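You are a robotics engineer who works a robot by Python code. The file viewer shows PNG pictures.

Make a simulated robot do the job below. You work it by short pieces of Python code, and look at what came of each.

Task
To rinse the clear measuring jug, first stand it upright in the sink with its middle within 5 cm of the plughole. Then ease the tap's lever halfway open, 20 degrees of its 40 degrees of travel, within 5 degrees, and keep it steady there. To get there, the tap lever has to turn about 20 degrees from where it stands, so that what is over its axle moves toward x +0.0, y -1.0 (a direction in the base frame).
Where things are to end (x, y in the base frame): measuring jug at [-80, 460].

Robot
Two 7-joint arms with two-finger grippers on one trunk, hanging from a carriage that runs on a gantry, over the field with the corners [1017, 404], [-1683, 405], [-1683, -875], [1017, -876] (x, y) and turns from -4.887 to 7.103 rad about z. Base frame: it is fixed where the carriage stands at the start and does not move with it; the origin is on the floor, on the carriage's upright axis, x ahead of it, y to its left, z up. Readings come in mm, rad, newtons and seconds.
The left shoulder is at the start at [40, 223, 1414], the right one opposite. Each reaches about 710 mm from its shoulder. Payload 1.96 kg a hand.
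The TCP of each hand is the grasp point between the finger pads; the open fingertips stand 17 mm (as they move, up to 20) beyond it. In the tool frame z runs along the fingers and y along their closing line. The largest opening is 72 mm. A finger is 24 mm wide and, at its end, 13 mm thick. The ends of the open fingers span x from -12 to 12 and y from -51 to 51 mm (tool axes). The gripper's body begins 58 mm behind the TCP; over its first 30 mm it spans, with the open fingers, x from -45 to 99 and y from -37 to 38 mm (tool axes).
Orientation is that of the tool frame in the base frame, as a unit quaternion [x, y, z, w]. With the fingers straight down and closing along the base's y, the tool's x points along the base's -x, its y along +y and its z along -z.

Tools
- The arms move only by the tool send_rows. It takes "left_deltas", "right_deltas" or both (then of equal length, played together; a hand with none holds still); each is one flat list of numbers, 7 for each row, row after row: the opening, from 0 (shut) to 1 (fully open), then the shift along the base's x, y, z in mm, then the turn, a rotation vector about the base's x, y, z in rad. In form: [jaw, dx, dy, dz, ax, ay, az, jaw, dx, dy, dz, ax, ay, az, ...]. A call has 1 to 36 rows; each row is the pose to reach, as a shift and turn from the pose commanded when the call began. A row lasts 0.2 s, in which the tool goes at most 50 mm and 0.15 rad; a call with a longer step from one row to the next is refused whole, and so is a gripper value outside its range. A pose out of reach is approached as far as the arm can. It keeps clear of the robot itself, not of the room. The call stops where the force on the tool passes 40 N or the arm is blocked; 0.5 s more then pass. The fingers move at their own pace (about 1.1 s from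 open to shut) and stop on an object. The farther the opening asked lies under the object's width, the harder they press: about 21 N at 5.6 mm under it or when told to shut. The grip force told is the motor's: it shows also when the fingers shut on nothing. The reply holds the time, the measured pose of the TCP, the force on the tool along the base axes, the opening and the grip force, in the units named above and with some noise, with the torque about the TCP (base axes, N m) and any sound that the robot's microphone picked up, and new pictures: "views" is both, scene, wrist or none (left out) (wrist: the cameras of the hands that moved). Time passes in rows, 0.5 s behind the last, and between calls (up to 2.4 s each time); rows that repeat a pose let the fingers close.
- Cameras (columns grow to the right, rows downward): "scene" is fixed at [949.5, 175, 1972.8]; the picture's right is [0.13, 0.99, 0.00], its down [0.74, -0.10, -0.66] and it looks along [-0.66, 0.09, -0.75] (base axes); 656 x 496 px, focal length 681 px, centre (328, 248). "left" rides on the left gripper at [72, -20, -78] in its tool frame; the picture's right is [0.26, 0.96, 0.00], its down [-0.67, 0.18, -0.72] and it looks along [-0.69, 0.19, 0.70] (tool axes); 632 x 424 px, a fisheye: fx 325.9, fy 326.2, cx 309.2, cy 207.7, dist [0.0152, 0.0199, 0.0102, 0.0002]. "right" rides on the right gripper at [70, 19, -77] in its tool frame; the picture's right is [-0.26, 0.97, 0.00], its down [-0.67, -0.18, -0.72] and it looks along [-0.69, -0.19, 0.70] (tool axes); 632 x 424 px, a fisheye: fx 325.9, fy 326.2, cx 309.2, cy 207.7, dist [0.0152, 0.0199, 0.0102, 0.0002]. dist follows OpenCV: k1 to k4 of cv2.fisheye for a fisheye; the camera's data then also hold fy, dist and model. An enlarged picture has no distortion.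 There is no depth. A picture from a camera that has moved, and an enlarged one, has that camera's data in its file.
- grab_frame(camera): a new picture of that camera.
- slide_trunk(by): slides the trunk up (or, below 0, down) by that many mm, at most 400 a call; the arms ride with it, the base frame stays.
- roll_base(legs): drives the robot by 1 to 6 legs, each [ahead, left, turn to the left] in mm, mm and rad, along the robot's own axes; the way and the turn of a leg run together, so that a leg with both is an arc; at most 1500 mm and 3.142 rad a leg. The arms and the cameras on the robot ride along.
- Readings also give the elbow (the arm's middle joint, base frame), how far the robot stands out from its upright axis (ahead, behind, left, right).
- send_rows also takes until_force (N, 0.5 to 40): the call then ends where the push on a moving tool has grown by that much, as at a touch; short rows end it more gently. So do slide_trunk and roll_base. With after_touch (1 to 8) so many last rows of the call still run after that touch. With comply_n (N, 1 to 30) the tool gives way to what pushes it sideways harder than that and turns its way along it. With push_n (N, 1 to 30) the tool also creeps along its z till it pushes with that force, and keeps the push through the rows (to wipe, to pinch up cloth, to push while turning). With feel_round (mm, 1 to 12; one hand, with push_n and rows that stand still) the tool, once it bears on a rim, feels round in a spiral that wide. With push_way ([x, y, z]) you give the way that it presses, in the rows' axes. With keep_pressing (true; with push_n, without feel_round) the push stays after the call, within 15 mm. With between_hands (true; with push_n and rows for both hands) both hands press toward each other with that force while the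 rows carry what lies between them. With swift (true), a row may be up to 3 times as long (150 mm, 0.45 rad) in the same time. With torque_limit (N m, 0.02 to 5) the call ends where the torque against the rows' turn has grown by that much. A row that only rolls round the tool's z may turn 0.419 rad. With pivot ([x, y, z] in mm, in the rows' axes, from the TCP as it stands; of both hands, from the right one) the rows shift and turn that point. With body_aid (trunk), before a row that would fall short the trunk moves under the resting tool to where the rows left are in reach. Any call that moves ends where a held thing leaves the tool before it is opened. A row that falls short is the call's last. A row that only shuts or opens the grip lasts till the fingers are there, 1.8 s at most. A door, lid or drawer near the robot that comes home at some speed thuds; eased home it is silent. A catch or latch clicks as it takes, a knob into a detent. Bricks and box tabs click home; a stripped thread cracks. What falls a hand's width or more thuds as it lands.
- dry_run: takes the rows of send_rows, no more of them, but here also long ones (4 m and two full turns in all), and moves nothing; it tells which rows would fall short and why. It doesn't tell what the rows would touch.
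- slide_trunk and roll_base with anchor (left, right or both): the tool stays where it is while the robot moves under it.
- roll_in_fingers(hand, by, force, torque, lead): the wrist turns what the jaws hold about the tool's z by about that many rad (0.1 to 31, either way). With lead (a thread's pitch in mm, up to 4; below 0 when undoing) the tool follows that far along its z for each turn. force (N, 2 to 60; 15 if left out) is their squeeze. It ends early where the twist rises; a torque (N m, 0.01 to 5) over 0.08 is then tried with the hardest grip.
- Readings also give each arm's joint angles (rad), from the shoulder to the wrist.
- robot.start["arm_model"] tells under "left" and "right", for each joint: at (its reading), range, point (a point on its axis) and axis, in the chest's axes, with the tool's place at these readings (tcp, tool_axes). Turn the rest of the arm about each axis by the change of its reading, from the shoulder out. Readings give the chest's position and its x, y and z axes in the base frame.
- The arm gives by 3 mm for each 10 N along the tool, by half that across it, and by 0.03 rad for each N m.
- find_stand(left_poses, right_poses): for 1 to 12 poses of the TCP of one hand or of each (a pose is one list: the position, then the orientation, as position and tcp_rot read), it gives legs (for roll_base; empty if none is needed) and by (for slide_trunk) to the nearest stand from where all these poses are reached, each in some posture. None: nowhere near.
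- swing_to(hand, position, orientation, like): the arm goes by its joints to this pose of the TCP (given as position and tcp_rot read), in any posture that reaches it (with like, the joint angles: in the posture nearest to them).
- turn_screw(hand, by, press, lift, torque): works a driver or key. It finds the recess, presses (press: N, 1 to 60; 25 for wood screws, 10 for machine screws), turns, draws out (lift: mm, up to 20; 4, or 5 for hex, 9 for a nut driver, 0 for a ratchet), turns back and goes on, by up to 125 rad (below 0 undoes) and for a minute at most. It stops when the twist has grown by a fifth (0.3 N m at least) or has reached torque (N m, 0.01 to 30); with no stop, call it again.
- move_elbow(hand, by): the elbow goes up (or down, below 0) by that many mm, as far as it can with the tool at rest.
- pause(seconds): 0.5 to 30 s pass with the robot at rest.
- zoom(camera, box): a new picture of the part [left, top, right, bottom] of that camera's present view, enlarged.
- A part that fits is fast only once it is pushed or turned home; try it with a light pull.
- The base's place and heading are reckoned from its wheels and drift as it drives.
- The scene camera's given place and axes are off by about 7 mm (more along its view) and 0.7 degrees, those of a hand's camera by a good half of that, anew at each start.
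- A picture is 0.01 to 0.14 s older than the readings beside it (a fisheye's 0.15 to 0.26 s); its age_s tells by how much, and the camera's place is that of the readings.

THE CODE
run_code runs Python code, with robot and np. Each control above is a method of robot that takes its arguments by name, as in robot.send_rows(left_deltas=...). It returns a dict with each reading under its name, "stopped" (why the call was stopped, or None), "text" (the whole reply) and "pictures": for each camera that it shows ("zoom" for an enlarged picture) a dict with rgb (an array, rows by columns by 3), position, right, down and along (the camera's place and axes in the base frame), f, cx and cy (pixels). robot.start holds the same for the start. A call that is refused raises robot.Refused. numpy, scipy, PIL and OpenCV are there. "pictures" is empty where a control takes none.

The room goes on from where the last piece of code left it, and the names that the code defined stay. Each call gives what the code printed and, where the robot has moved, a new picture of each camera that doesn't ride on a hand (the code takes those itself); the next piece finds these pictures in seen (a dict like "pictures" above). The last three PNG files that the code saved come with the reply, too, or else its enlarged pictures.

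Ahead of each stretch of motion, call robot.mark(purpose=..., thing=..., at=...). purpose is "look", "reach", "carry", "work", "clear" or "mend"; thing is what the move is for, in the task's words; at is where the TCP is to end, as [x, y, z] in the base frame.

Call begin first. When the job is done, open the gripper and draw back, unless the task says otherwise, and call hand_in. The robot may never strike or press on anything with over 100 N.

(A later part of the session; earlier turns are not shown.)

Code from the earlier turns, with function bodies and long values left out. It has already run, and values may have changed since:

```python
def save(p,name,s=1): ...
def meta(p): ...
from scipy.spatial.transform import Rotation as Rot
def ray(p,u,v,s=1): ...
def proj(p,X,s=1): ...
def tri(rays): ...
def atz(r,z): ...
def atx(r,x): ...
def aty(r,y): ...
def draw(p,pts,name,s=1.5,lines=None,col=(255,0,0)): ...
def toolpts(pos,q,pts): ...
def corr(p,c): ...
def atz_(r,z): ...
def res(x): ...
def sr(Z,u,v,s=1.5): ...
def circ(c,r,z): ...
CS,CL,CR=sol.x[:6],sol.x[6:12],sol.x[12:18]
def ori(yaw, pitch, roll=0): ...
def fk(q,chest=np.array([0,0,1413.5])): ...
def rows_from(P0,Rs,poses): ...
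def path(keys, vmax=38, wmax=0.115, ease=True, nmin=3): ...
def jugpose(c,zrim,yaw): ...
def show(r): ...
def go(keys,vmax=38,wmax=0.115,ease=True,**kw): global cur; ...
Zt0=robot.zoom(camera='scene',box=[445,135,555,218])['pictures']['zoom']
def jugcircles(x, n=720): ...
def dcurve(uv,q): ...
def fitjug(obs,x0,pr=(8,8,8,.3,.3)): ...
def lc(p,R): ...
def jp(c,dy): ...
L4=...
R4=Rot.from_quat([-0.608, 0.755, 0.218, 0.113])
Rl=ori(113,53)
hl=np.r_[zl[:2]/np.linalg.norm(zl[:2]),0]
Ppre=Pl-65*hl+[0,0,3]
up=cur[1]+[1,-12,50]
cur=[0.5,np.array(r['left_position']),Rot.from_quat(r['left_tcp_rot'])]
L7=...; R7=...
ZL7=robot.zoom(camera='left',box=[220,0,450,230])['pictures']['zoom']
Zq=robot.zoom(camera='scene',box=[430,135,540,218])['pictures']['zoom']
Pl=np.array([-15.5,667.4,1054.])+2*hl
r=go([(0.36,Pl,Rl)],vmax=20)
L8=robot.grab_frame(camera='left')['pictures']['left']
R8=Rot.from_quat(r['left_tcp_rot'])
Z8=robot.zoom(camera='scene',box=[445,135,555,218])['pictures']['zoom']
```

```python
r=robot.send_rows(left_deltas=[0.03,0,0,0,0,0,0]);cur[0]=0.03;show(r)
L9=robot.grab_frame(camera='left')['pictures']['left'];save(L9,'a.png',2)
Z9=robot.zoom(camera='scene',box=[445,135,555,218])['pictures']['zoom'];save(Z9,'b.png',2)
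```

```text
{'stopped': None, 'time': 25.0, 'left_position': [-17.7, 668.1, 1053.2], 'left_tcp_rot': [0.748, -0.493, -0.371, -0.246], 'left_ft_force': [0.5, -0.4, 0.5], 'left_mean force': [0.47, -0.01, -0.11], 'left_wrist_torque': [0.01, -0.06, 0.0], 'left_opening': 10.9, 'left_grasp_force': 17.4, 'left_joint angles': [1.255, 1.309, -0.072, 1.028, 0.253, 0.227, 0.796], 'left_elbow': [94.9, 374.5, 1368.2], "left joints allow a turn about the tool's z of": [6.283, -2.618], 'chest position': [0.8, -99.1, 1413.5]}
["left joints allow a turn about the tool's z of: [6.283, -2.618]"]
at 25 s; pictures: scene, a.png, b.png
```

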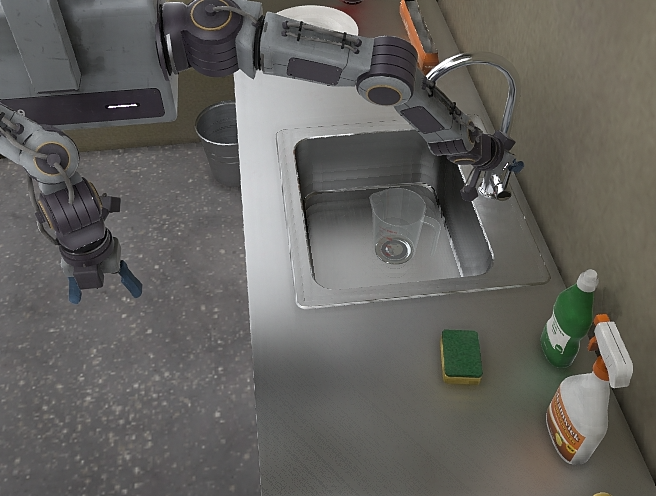

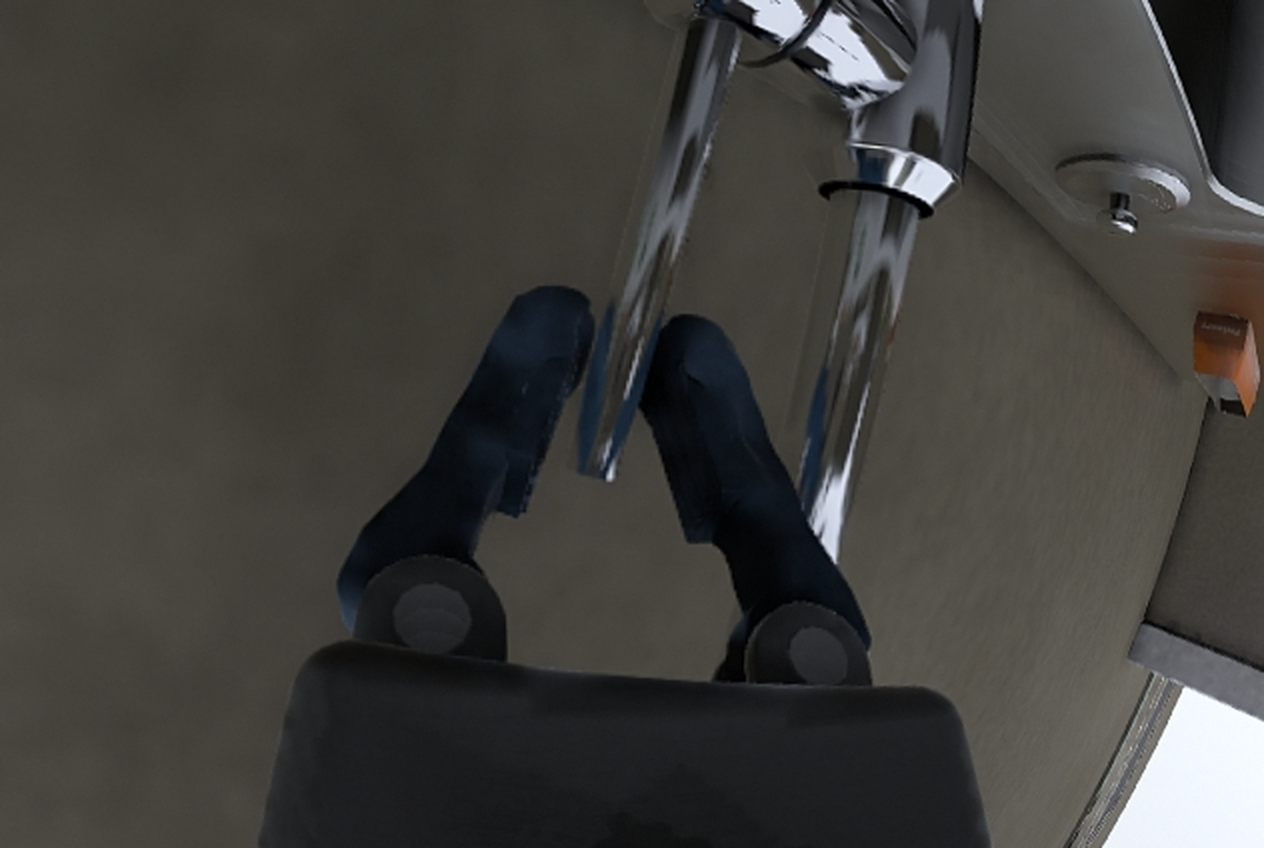

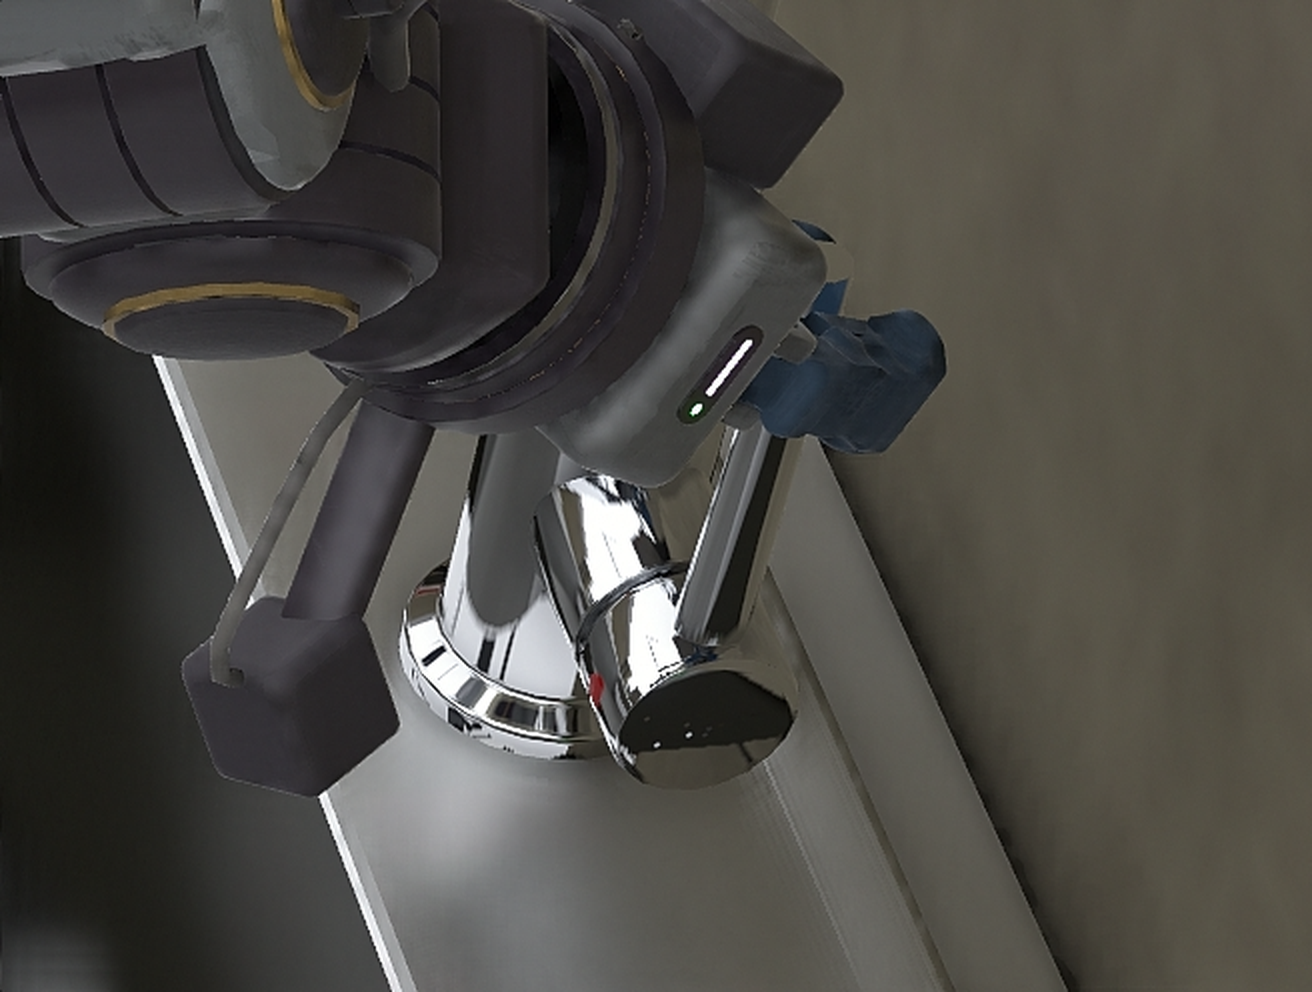

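```python
AX=np.array([-15.5,667,965.])
Pa,Ra=cur[1].copy(),cur[2]
ps=[]
for t in np.linspace(0,1,13)[1:]:
    Rx=Rot.from_euler('x',20.5*(3*t**2-2*t**3),degrees=True);ps.append((0.03,AX+Rx.apply(Pa-AX),Rx*Ra))
robot.mark(purpose='work',thing='tap lever',at=ps[-1][1].round(1).tolist())
r=robot.send_rows(left_deltas=rows_from(Pa,Ra,ps),until_force=25);show(r)
cur=list(ps[-1]) if not r['stopped'] else [0.03,np.array(r['left_position']),Rot.from_quat(r['left_tcp_rot'])]
L10=robot.grab_frame(camera='left')['pictures']['left'];save(L10,'a.png',2)
Z10=robot.zoom(camera='scene',box=[445,135,555,218])['pictures']['zoom']
tip0=aty(sr(Zt0,826,262,2),667);ax0=aty(sr(Zt0,708,729,2),667);root0=aty(sr(Zt0,714,622,2),667);red0=atx(sr(Zt0,597,688,2),-23)
def rot(X,a): return ax0+Rot.from_euler('x',a,degrees=True).apply(X-ax0)
draw(corr(Z10,CS),[rot(X,a) for X in(tip0,red0) for a in (0,15,20,25)],'b.png',2,lines=[[rot(root0,20),rot(tip0,20)]],col=(255,255,0))
```

```text
{'stopped': None, 'time': 28.0, 'left_position': [-17.0, 640.2, 1048.2], 'left_tcp_rot': [0.69, -0.421, -0.452, -0.377], 'left_ft_force': [0.9, 8.0, 0.4], 'left_wrist_torque': [0.02, -0.03, 0.0], 'left_opening': 10.9, 'left_grasp_force': 17.2, 'left_joint angles': [0.871, 1.138, 0.295, 1.063, 0.675, 0.592, 1.223], 'left_elbow': [112.4, 355.3, 1321.5], "left joints allow a turn about the tool's z of": [6.283, -2.269], 'chest position': [0.7, -99.4, 1413.4]}
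["left joints allow a turn about the tool's z of: [6.283, -2.269]"]
at 28 s; pictures: scene, a.png, b.png
```

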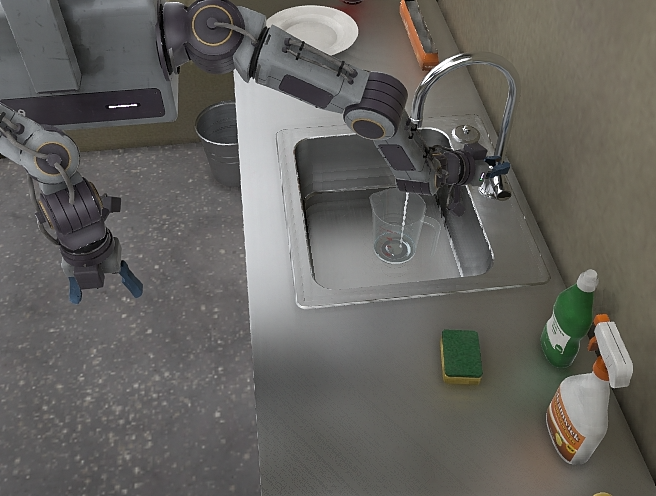

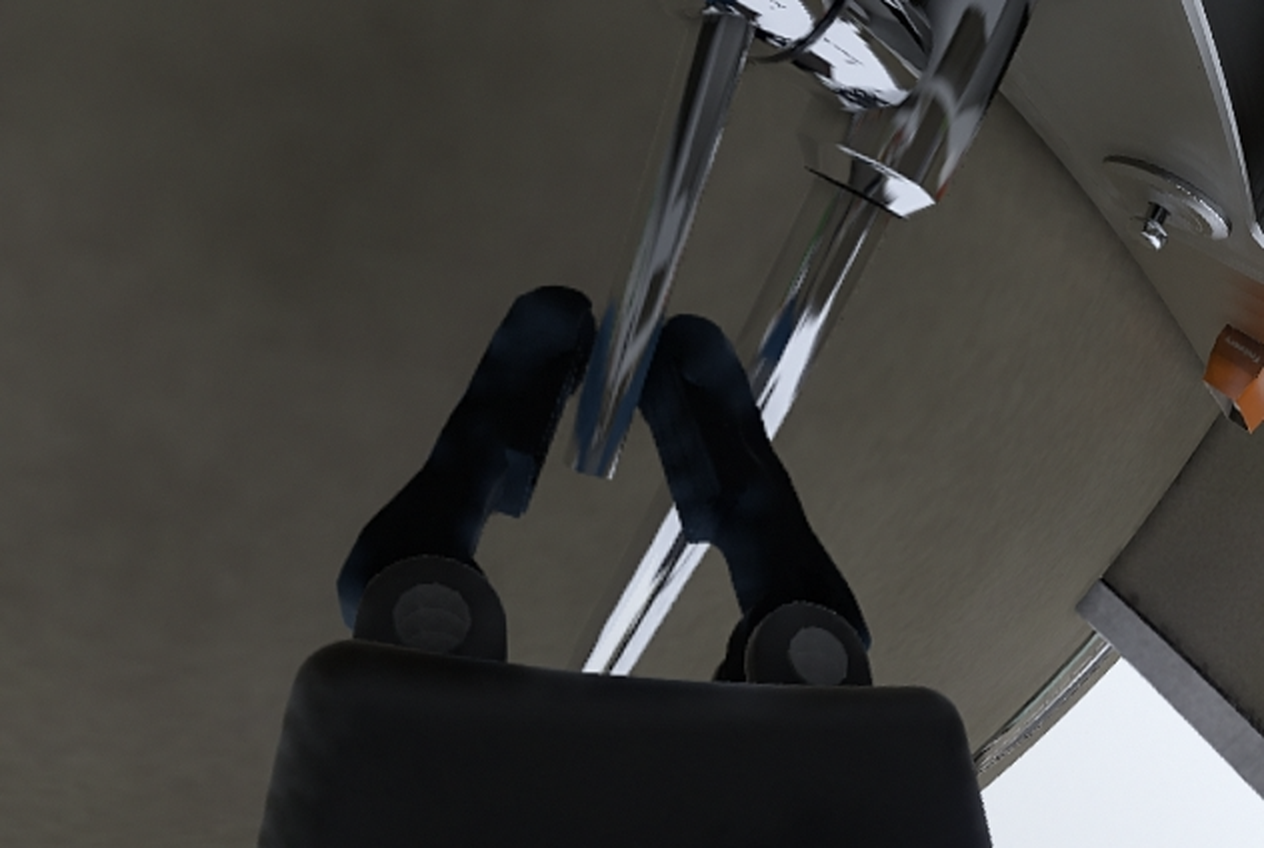

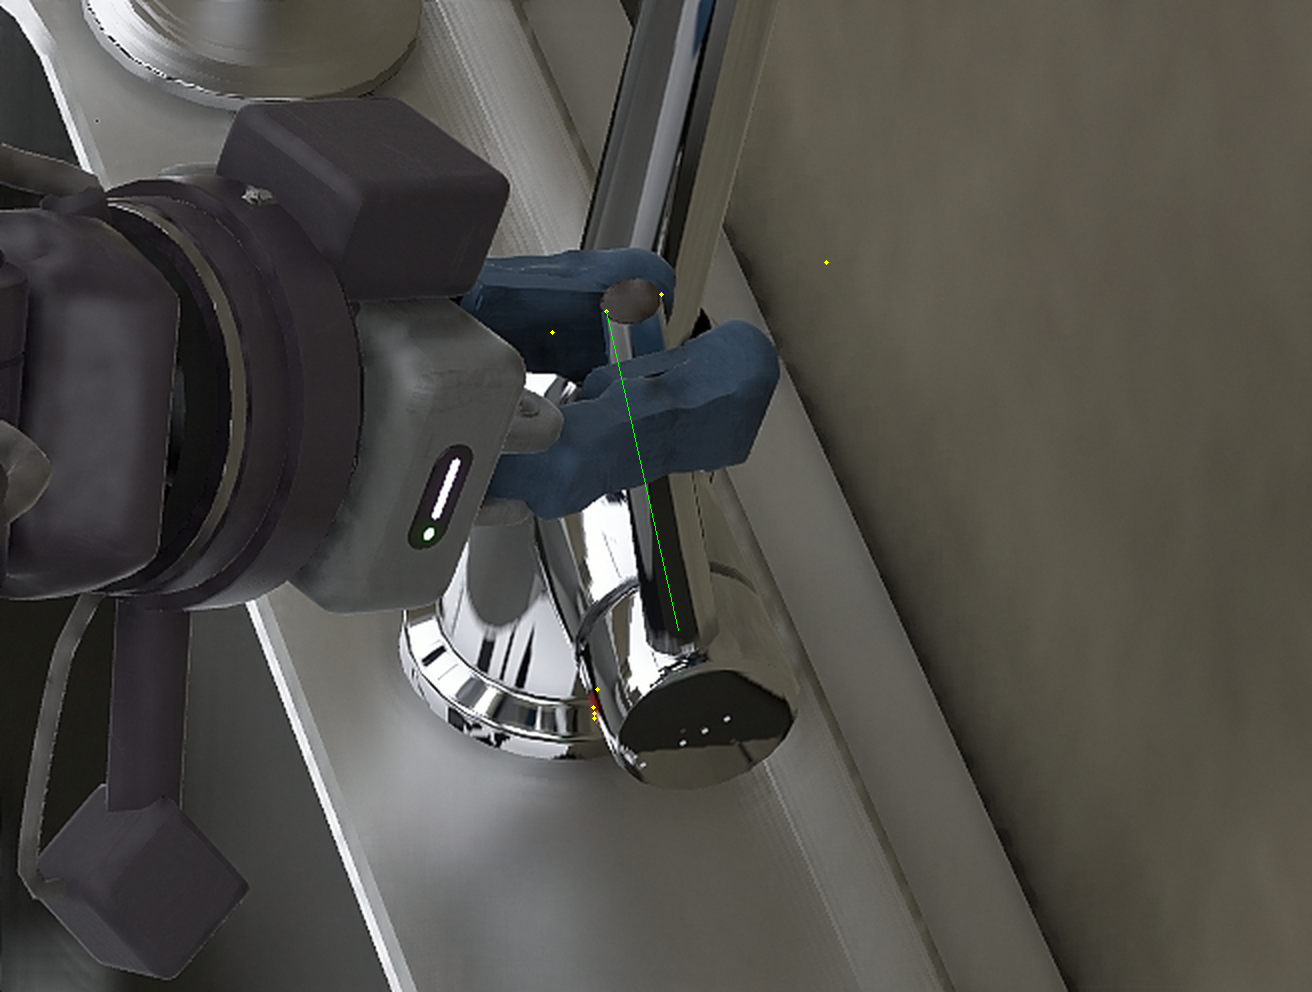

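```python
Pa,Ra=cur[1].copy(),cur[2]
ps=[]
for a in (0.8,1.7,2.4,2.4,2.4):
    Rx=Rot.from_euler('x',a,degrees=True);ps.append((0.03,AX+Rx.apply(Pa-AX),Rx*Ra))
robot.mark(purpose='work',thing='tap lever',at=ps[-1][1].round(1).tolist())
r=robot.send_rows(left_deltas=rows_from(Pa,Ra,ps));show(r);cur=list(ps[-1])
Z11=robot.zoom(camera='scene',box=[445,135,555,218])['pictures']['zoom']
draw(corr(Z11,CS),[rot(tip0,a) for a in (0,15,20,25)],'b.png',2,lines=[[rot(root0,20),rot(tip0,20)]],col=(255,255,0))
```

```text
{'stopped': None, 'time': 29.1, 'left_position': [-17.3, 637.0, 1047.5], 'left_tcp_rot': [0.682, -0.413, -0.461, -0.39], 'left_ft_force': [2.0, 7.6, -0.5], 'left_mean force': [1.69, 7.29, 0.04], 'left_wrist_torque': [0.07, -0.02, -0.02], 'left_opening': 10.9, 'left_grasp_force': 18.1, 'left_joint angles': [0.812, 1.107, 0.344, 1.033, 0.733, 0.604, 1.279], 'left_elbow': [113.0, 354.6, 1307.9], "left joints allow a turn about the tool's z of": [6.283, -2.269], 'chest position': [0.8, -99.4, 1413.5]}
["left joints allow a turn about the tool's z of: [6.283, -2.269]"]
at 29 s; pictures: scene, b.png
```

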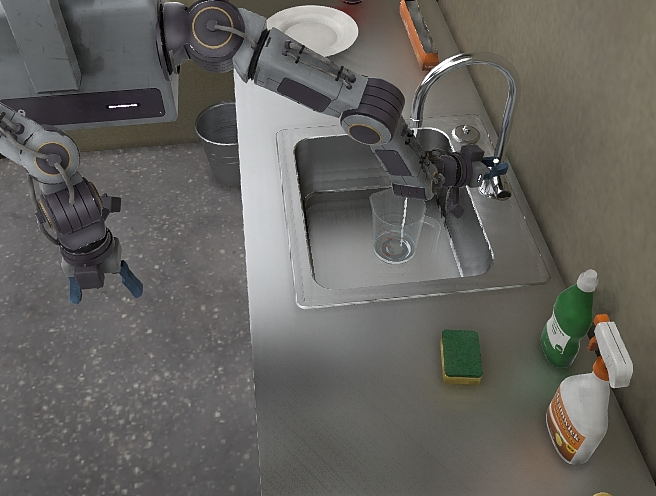

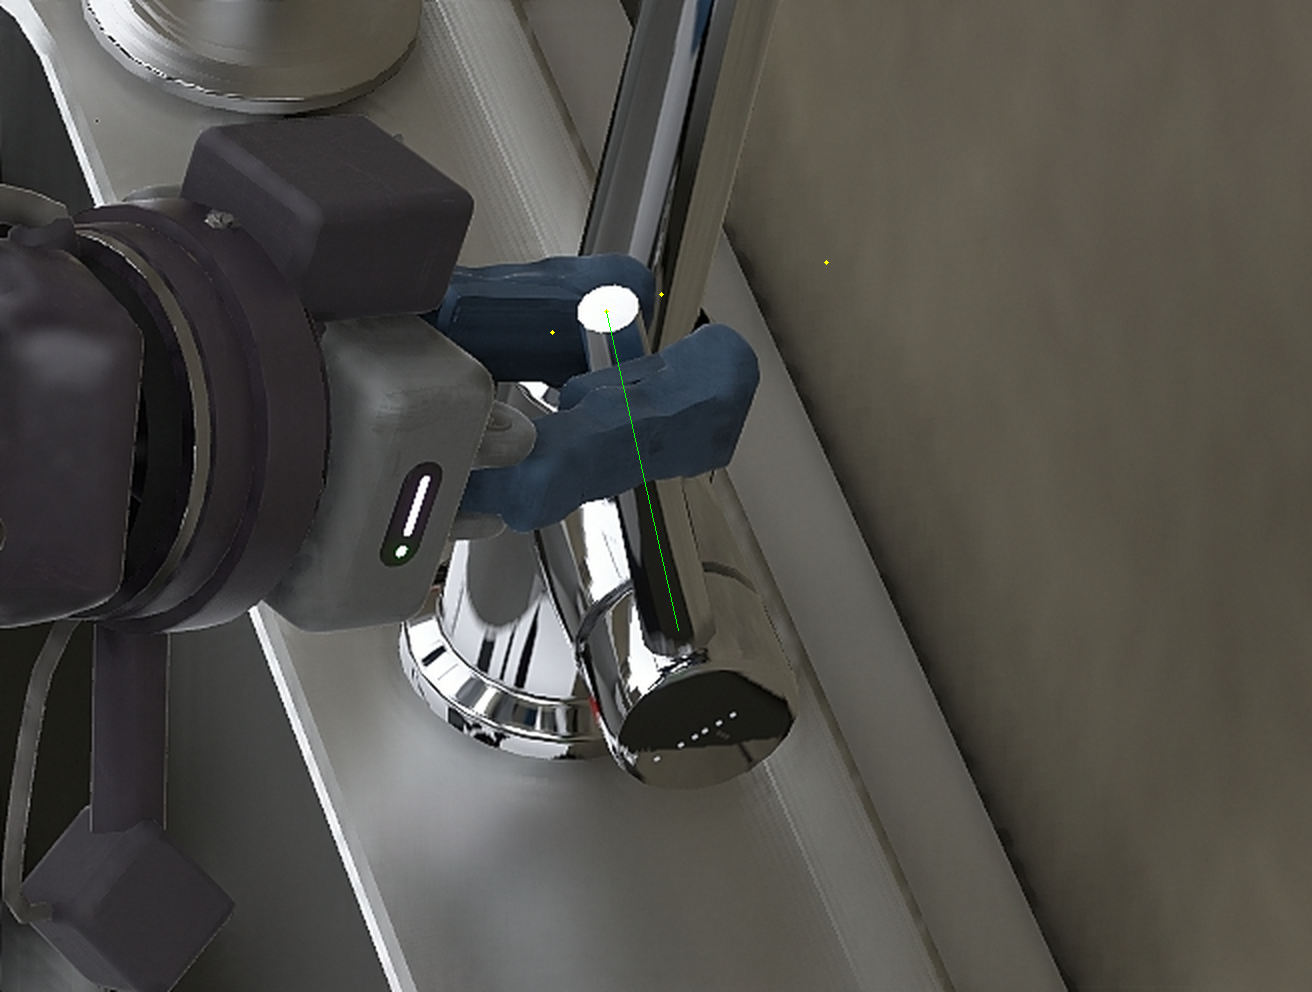

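```python
r=robot.pause(seconds=2.5);show(r)
zt=cur[2].apply([0,0,1]);Pend=cur[1]-70*zt+np.array([50,-25,45])
robot.mark(purpose='clear',thing='tap lever',at=Pend.round(1).tolist())
r=robot.send_rows(left_deltas=[0.5,0,0,0,0,0,0]);cur[0]=0.5;show(r)
Z12=robot.zoom(camera='scene',box=[445,135,555,218])['pictures']['zoom']
draw(corr(Z12,CS),[rot(tip0,a) for a in (0,15,20,25)],'b.png',2,lines=[[rot(root0,20),rot(tip0,20)]],col=(255,255,0))
print(zt,Pend)
```

```text
{'stopped': None, 'time': 34.2, 'left_position': [-17.3, 636.6, 1047.4], 'left_tcp_rot': [0.681, -0.413, -0.461, -0.391], 'left_ft_force': [2.8, 6.9, -0.1], 'left_mean force': [2.39, 6.83, -0.06], 'left_wrist_torque': [0.04, -0.01, -0.02], 'left_opening': 10.9, 'left_grasp_force': 17.6, 'left_joint angles': [0.81, 1.105, 0.344, 1.035, 0.735, 0.606, 1.279], 'left_elbow': [113.0, 354.6, 1307.9], 'chest position': [0.8, -99.4, 1413.4]}
[]
{'stopped': None, 'time': 35.8, 'left_position': [-17.3, 636.7, 1047.4], 'left_tcp_rot': [0.681, -0.414, -0.461, -0.39], 'left_ft_force': [-0.1, -0.3, 0.6], 'left_mean force': [-0.13, -0.14, -0.11], 'left_wrist_torque': [0.03, 0.01, 0.04], 'left_opening': 36.1, 'left_grasp_force': 0.0, 'left_joint angles': [0.815, 1.107, 0.34, 1.033, 0.731, 0.6, 1.274], 'left_elbow': [113.0, 354.6, 1307.9], "left joints allow a turn about the tool's z of": [6.283, -2.269], 'chest position': [0.1, -99.3, 1413.3]}
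["left joints allow a turn about the tool's z of: [6.283, -2.269]"]
[-0.3121  0.9114 -0.2683] [  55.5622  545.6352 1111.6399]
at 36 s; pictures: scene, b.png
```

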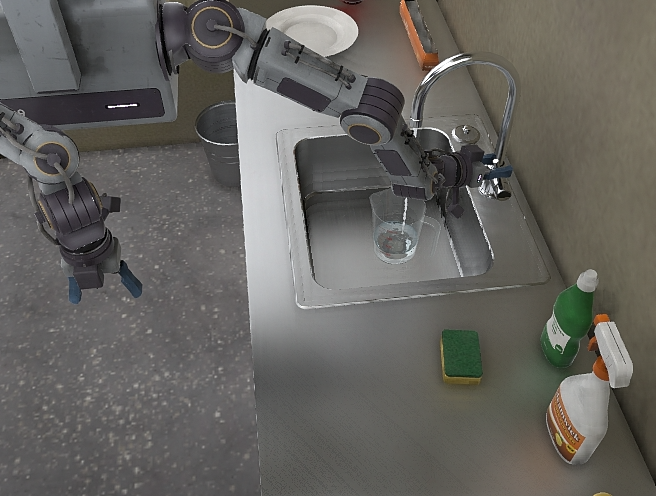

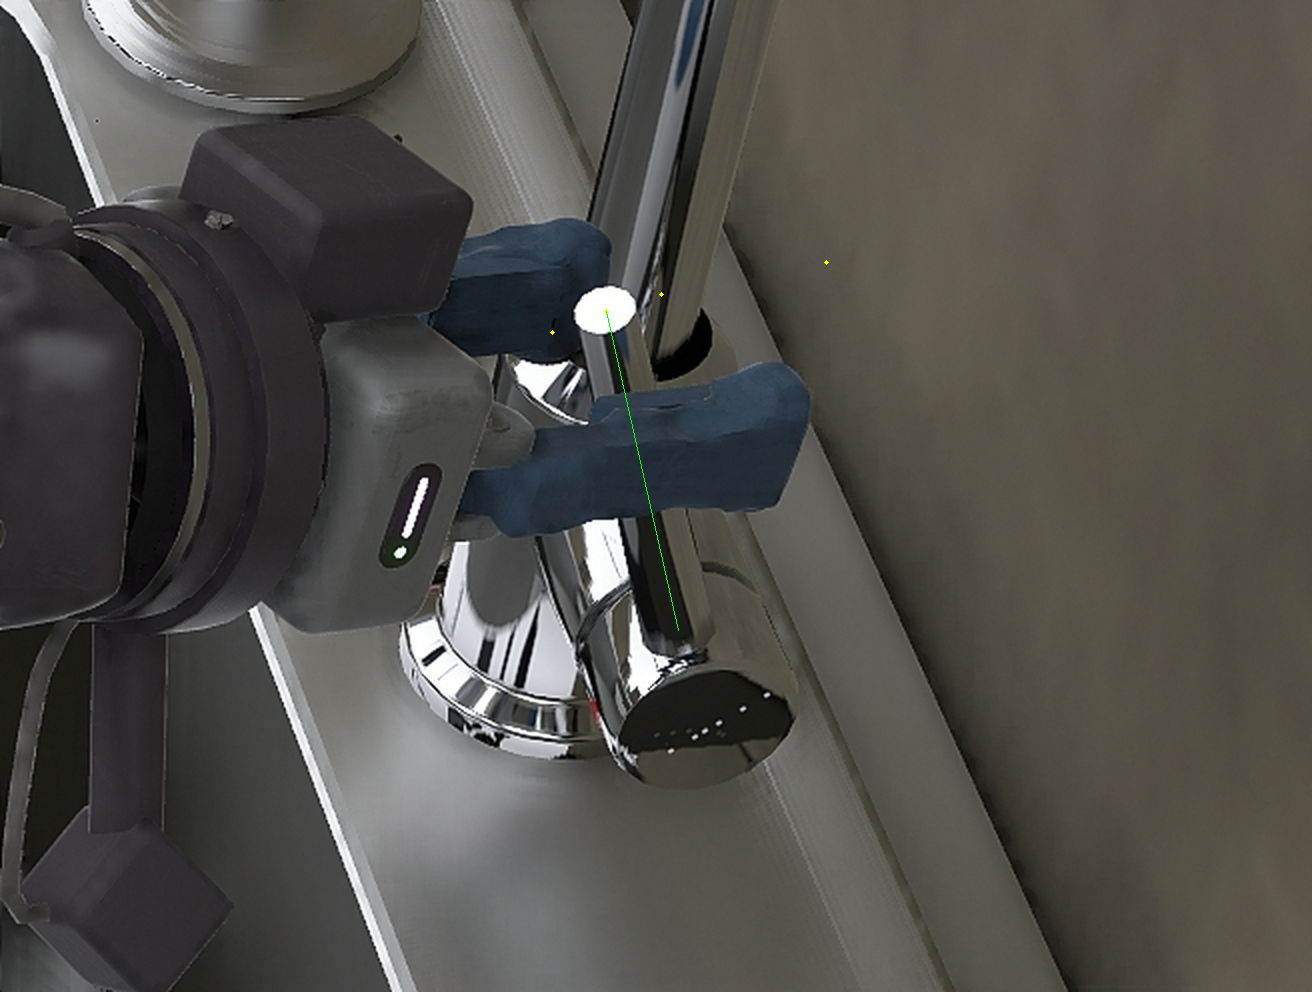

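```python
Pend=np.array([110,490,1160.])
ks=[(0.6,cur[1]-50*zt+[0,0,5],cur[2]),(1.0,Pend,ori(100,55))]
d=robot.dry_run(left_deltas=rows_from(cur[1],cur[2],path([tuple(cur)]+ks)));print(d['text'])
if 'every row' in d['text']:
    robot.mark(purpose='clear',thing='tap lever',at=Pend.tolist())
    r=go(ks)
Z13=robot.zoom(camera='scene',box=[445,135,555,218])['pictures']['zoom']
draw(corr(Z13,CS),[rot(tip0,a) for a in (0,15,20,25)],'b.png',2,col=(255,0,0))
Z14=robot.zoom(camera='scene',box=[330,100,560,300])['pictures']['zoom'];save(Z14,'a.png',2)
```

```text
every row is in reach
{'stopped': None, 'time': 38.3, 'left_position': [109.1, 491.2, 1162.2], 'left_tcp_rot': [0.68, -0.569, -0.352, -0.299], 'left_ft_force': [0.0, -0.1, 0.9], 'left_wrist_torque': [0.0, 0.0, -0.02], 'left_opening': 70.4, 'left_grasp_force': 0.0, 'left_joint angles': [2.327, 0.819, -0.602, 2.182, 0.853, 0.716, 1.155], 'left_elbow': [175.0, 324.7, 1511.9], "left joints allow a turn about the tool's z of": [5.411, -1.92], 'chest position': [0.1, -99.3, 1413.3]}
["left joints allow a turn about the tool's z of: [5.411, -1.92]"]
at 38 s; pictures: scene, b.png, a.png
```

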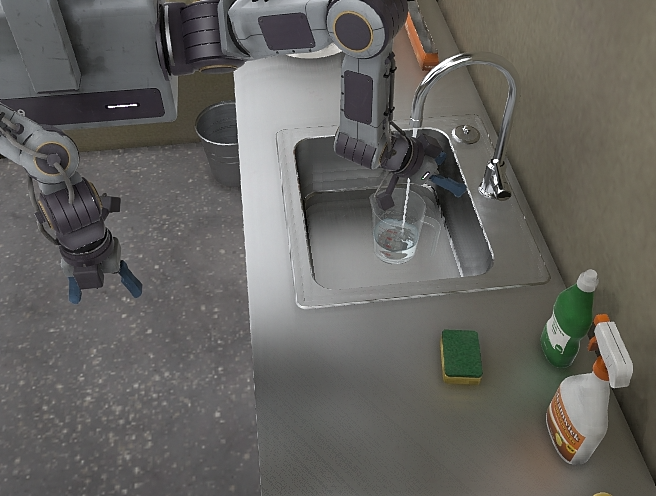

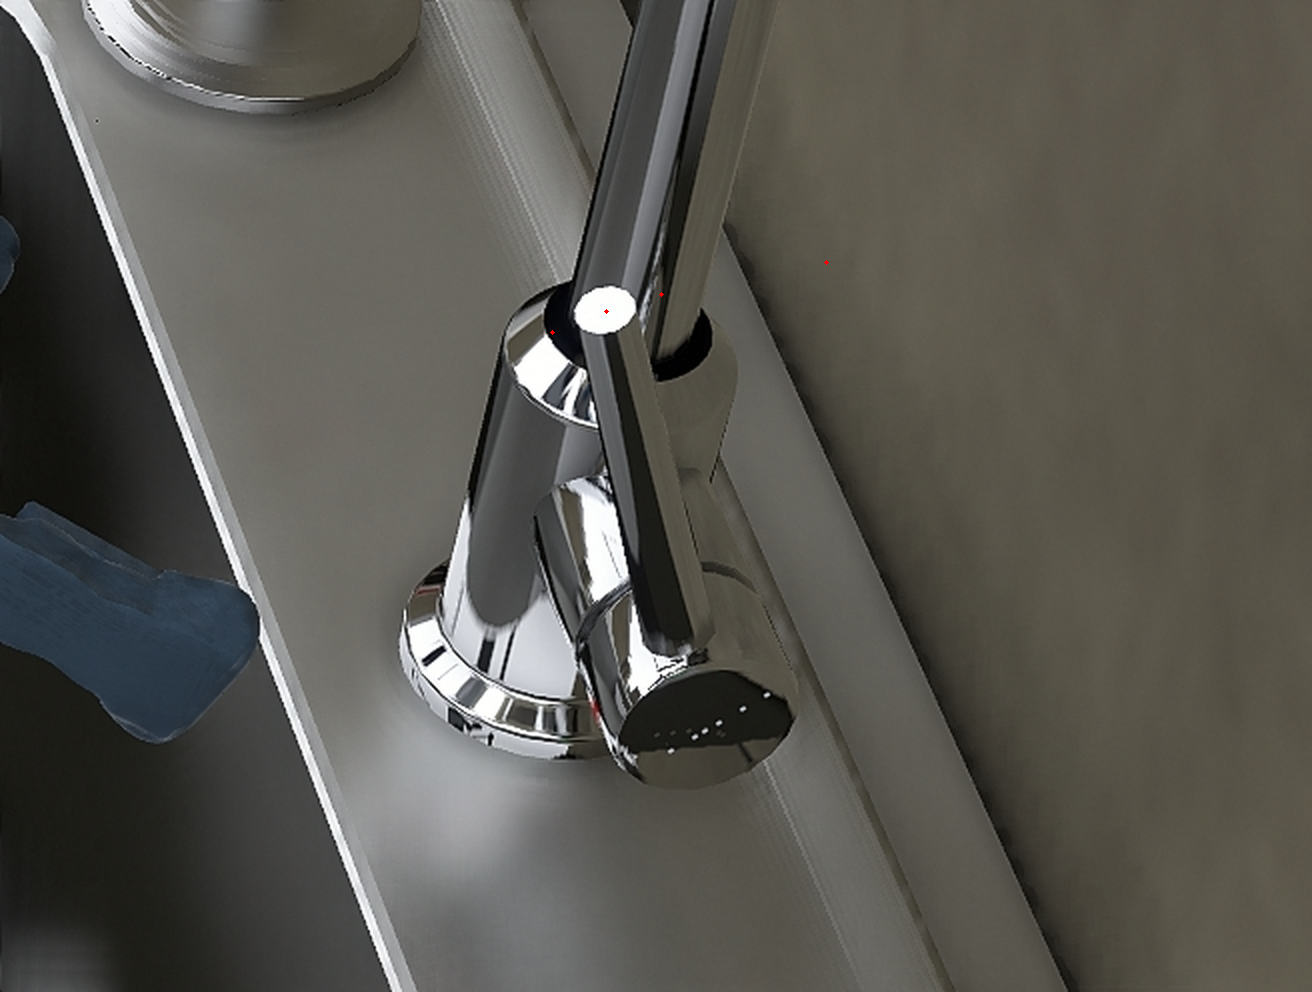

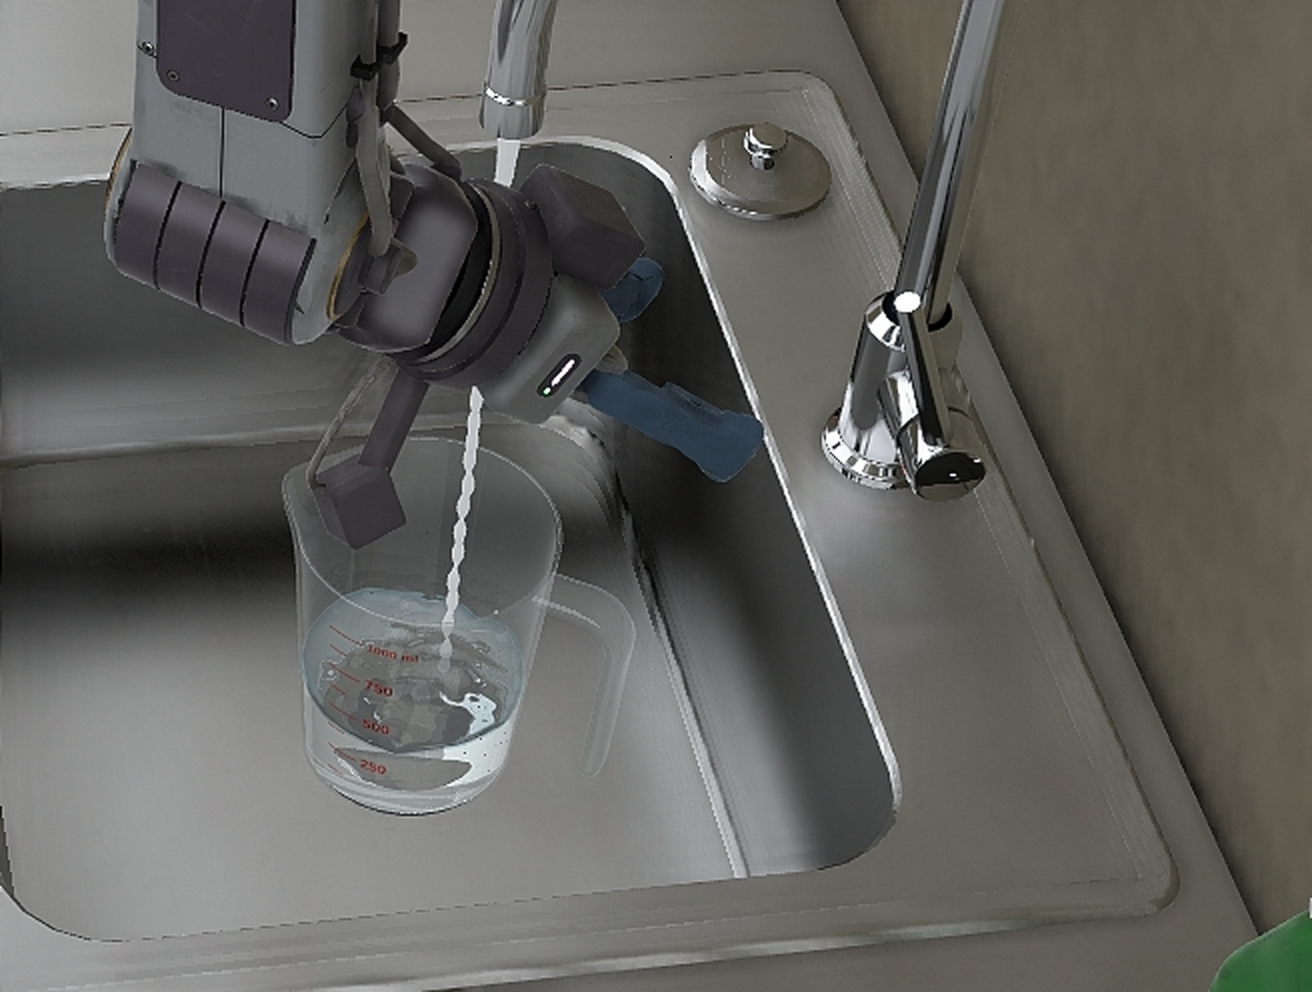

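Request:
hand_in()

```text
Handed in.
```

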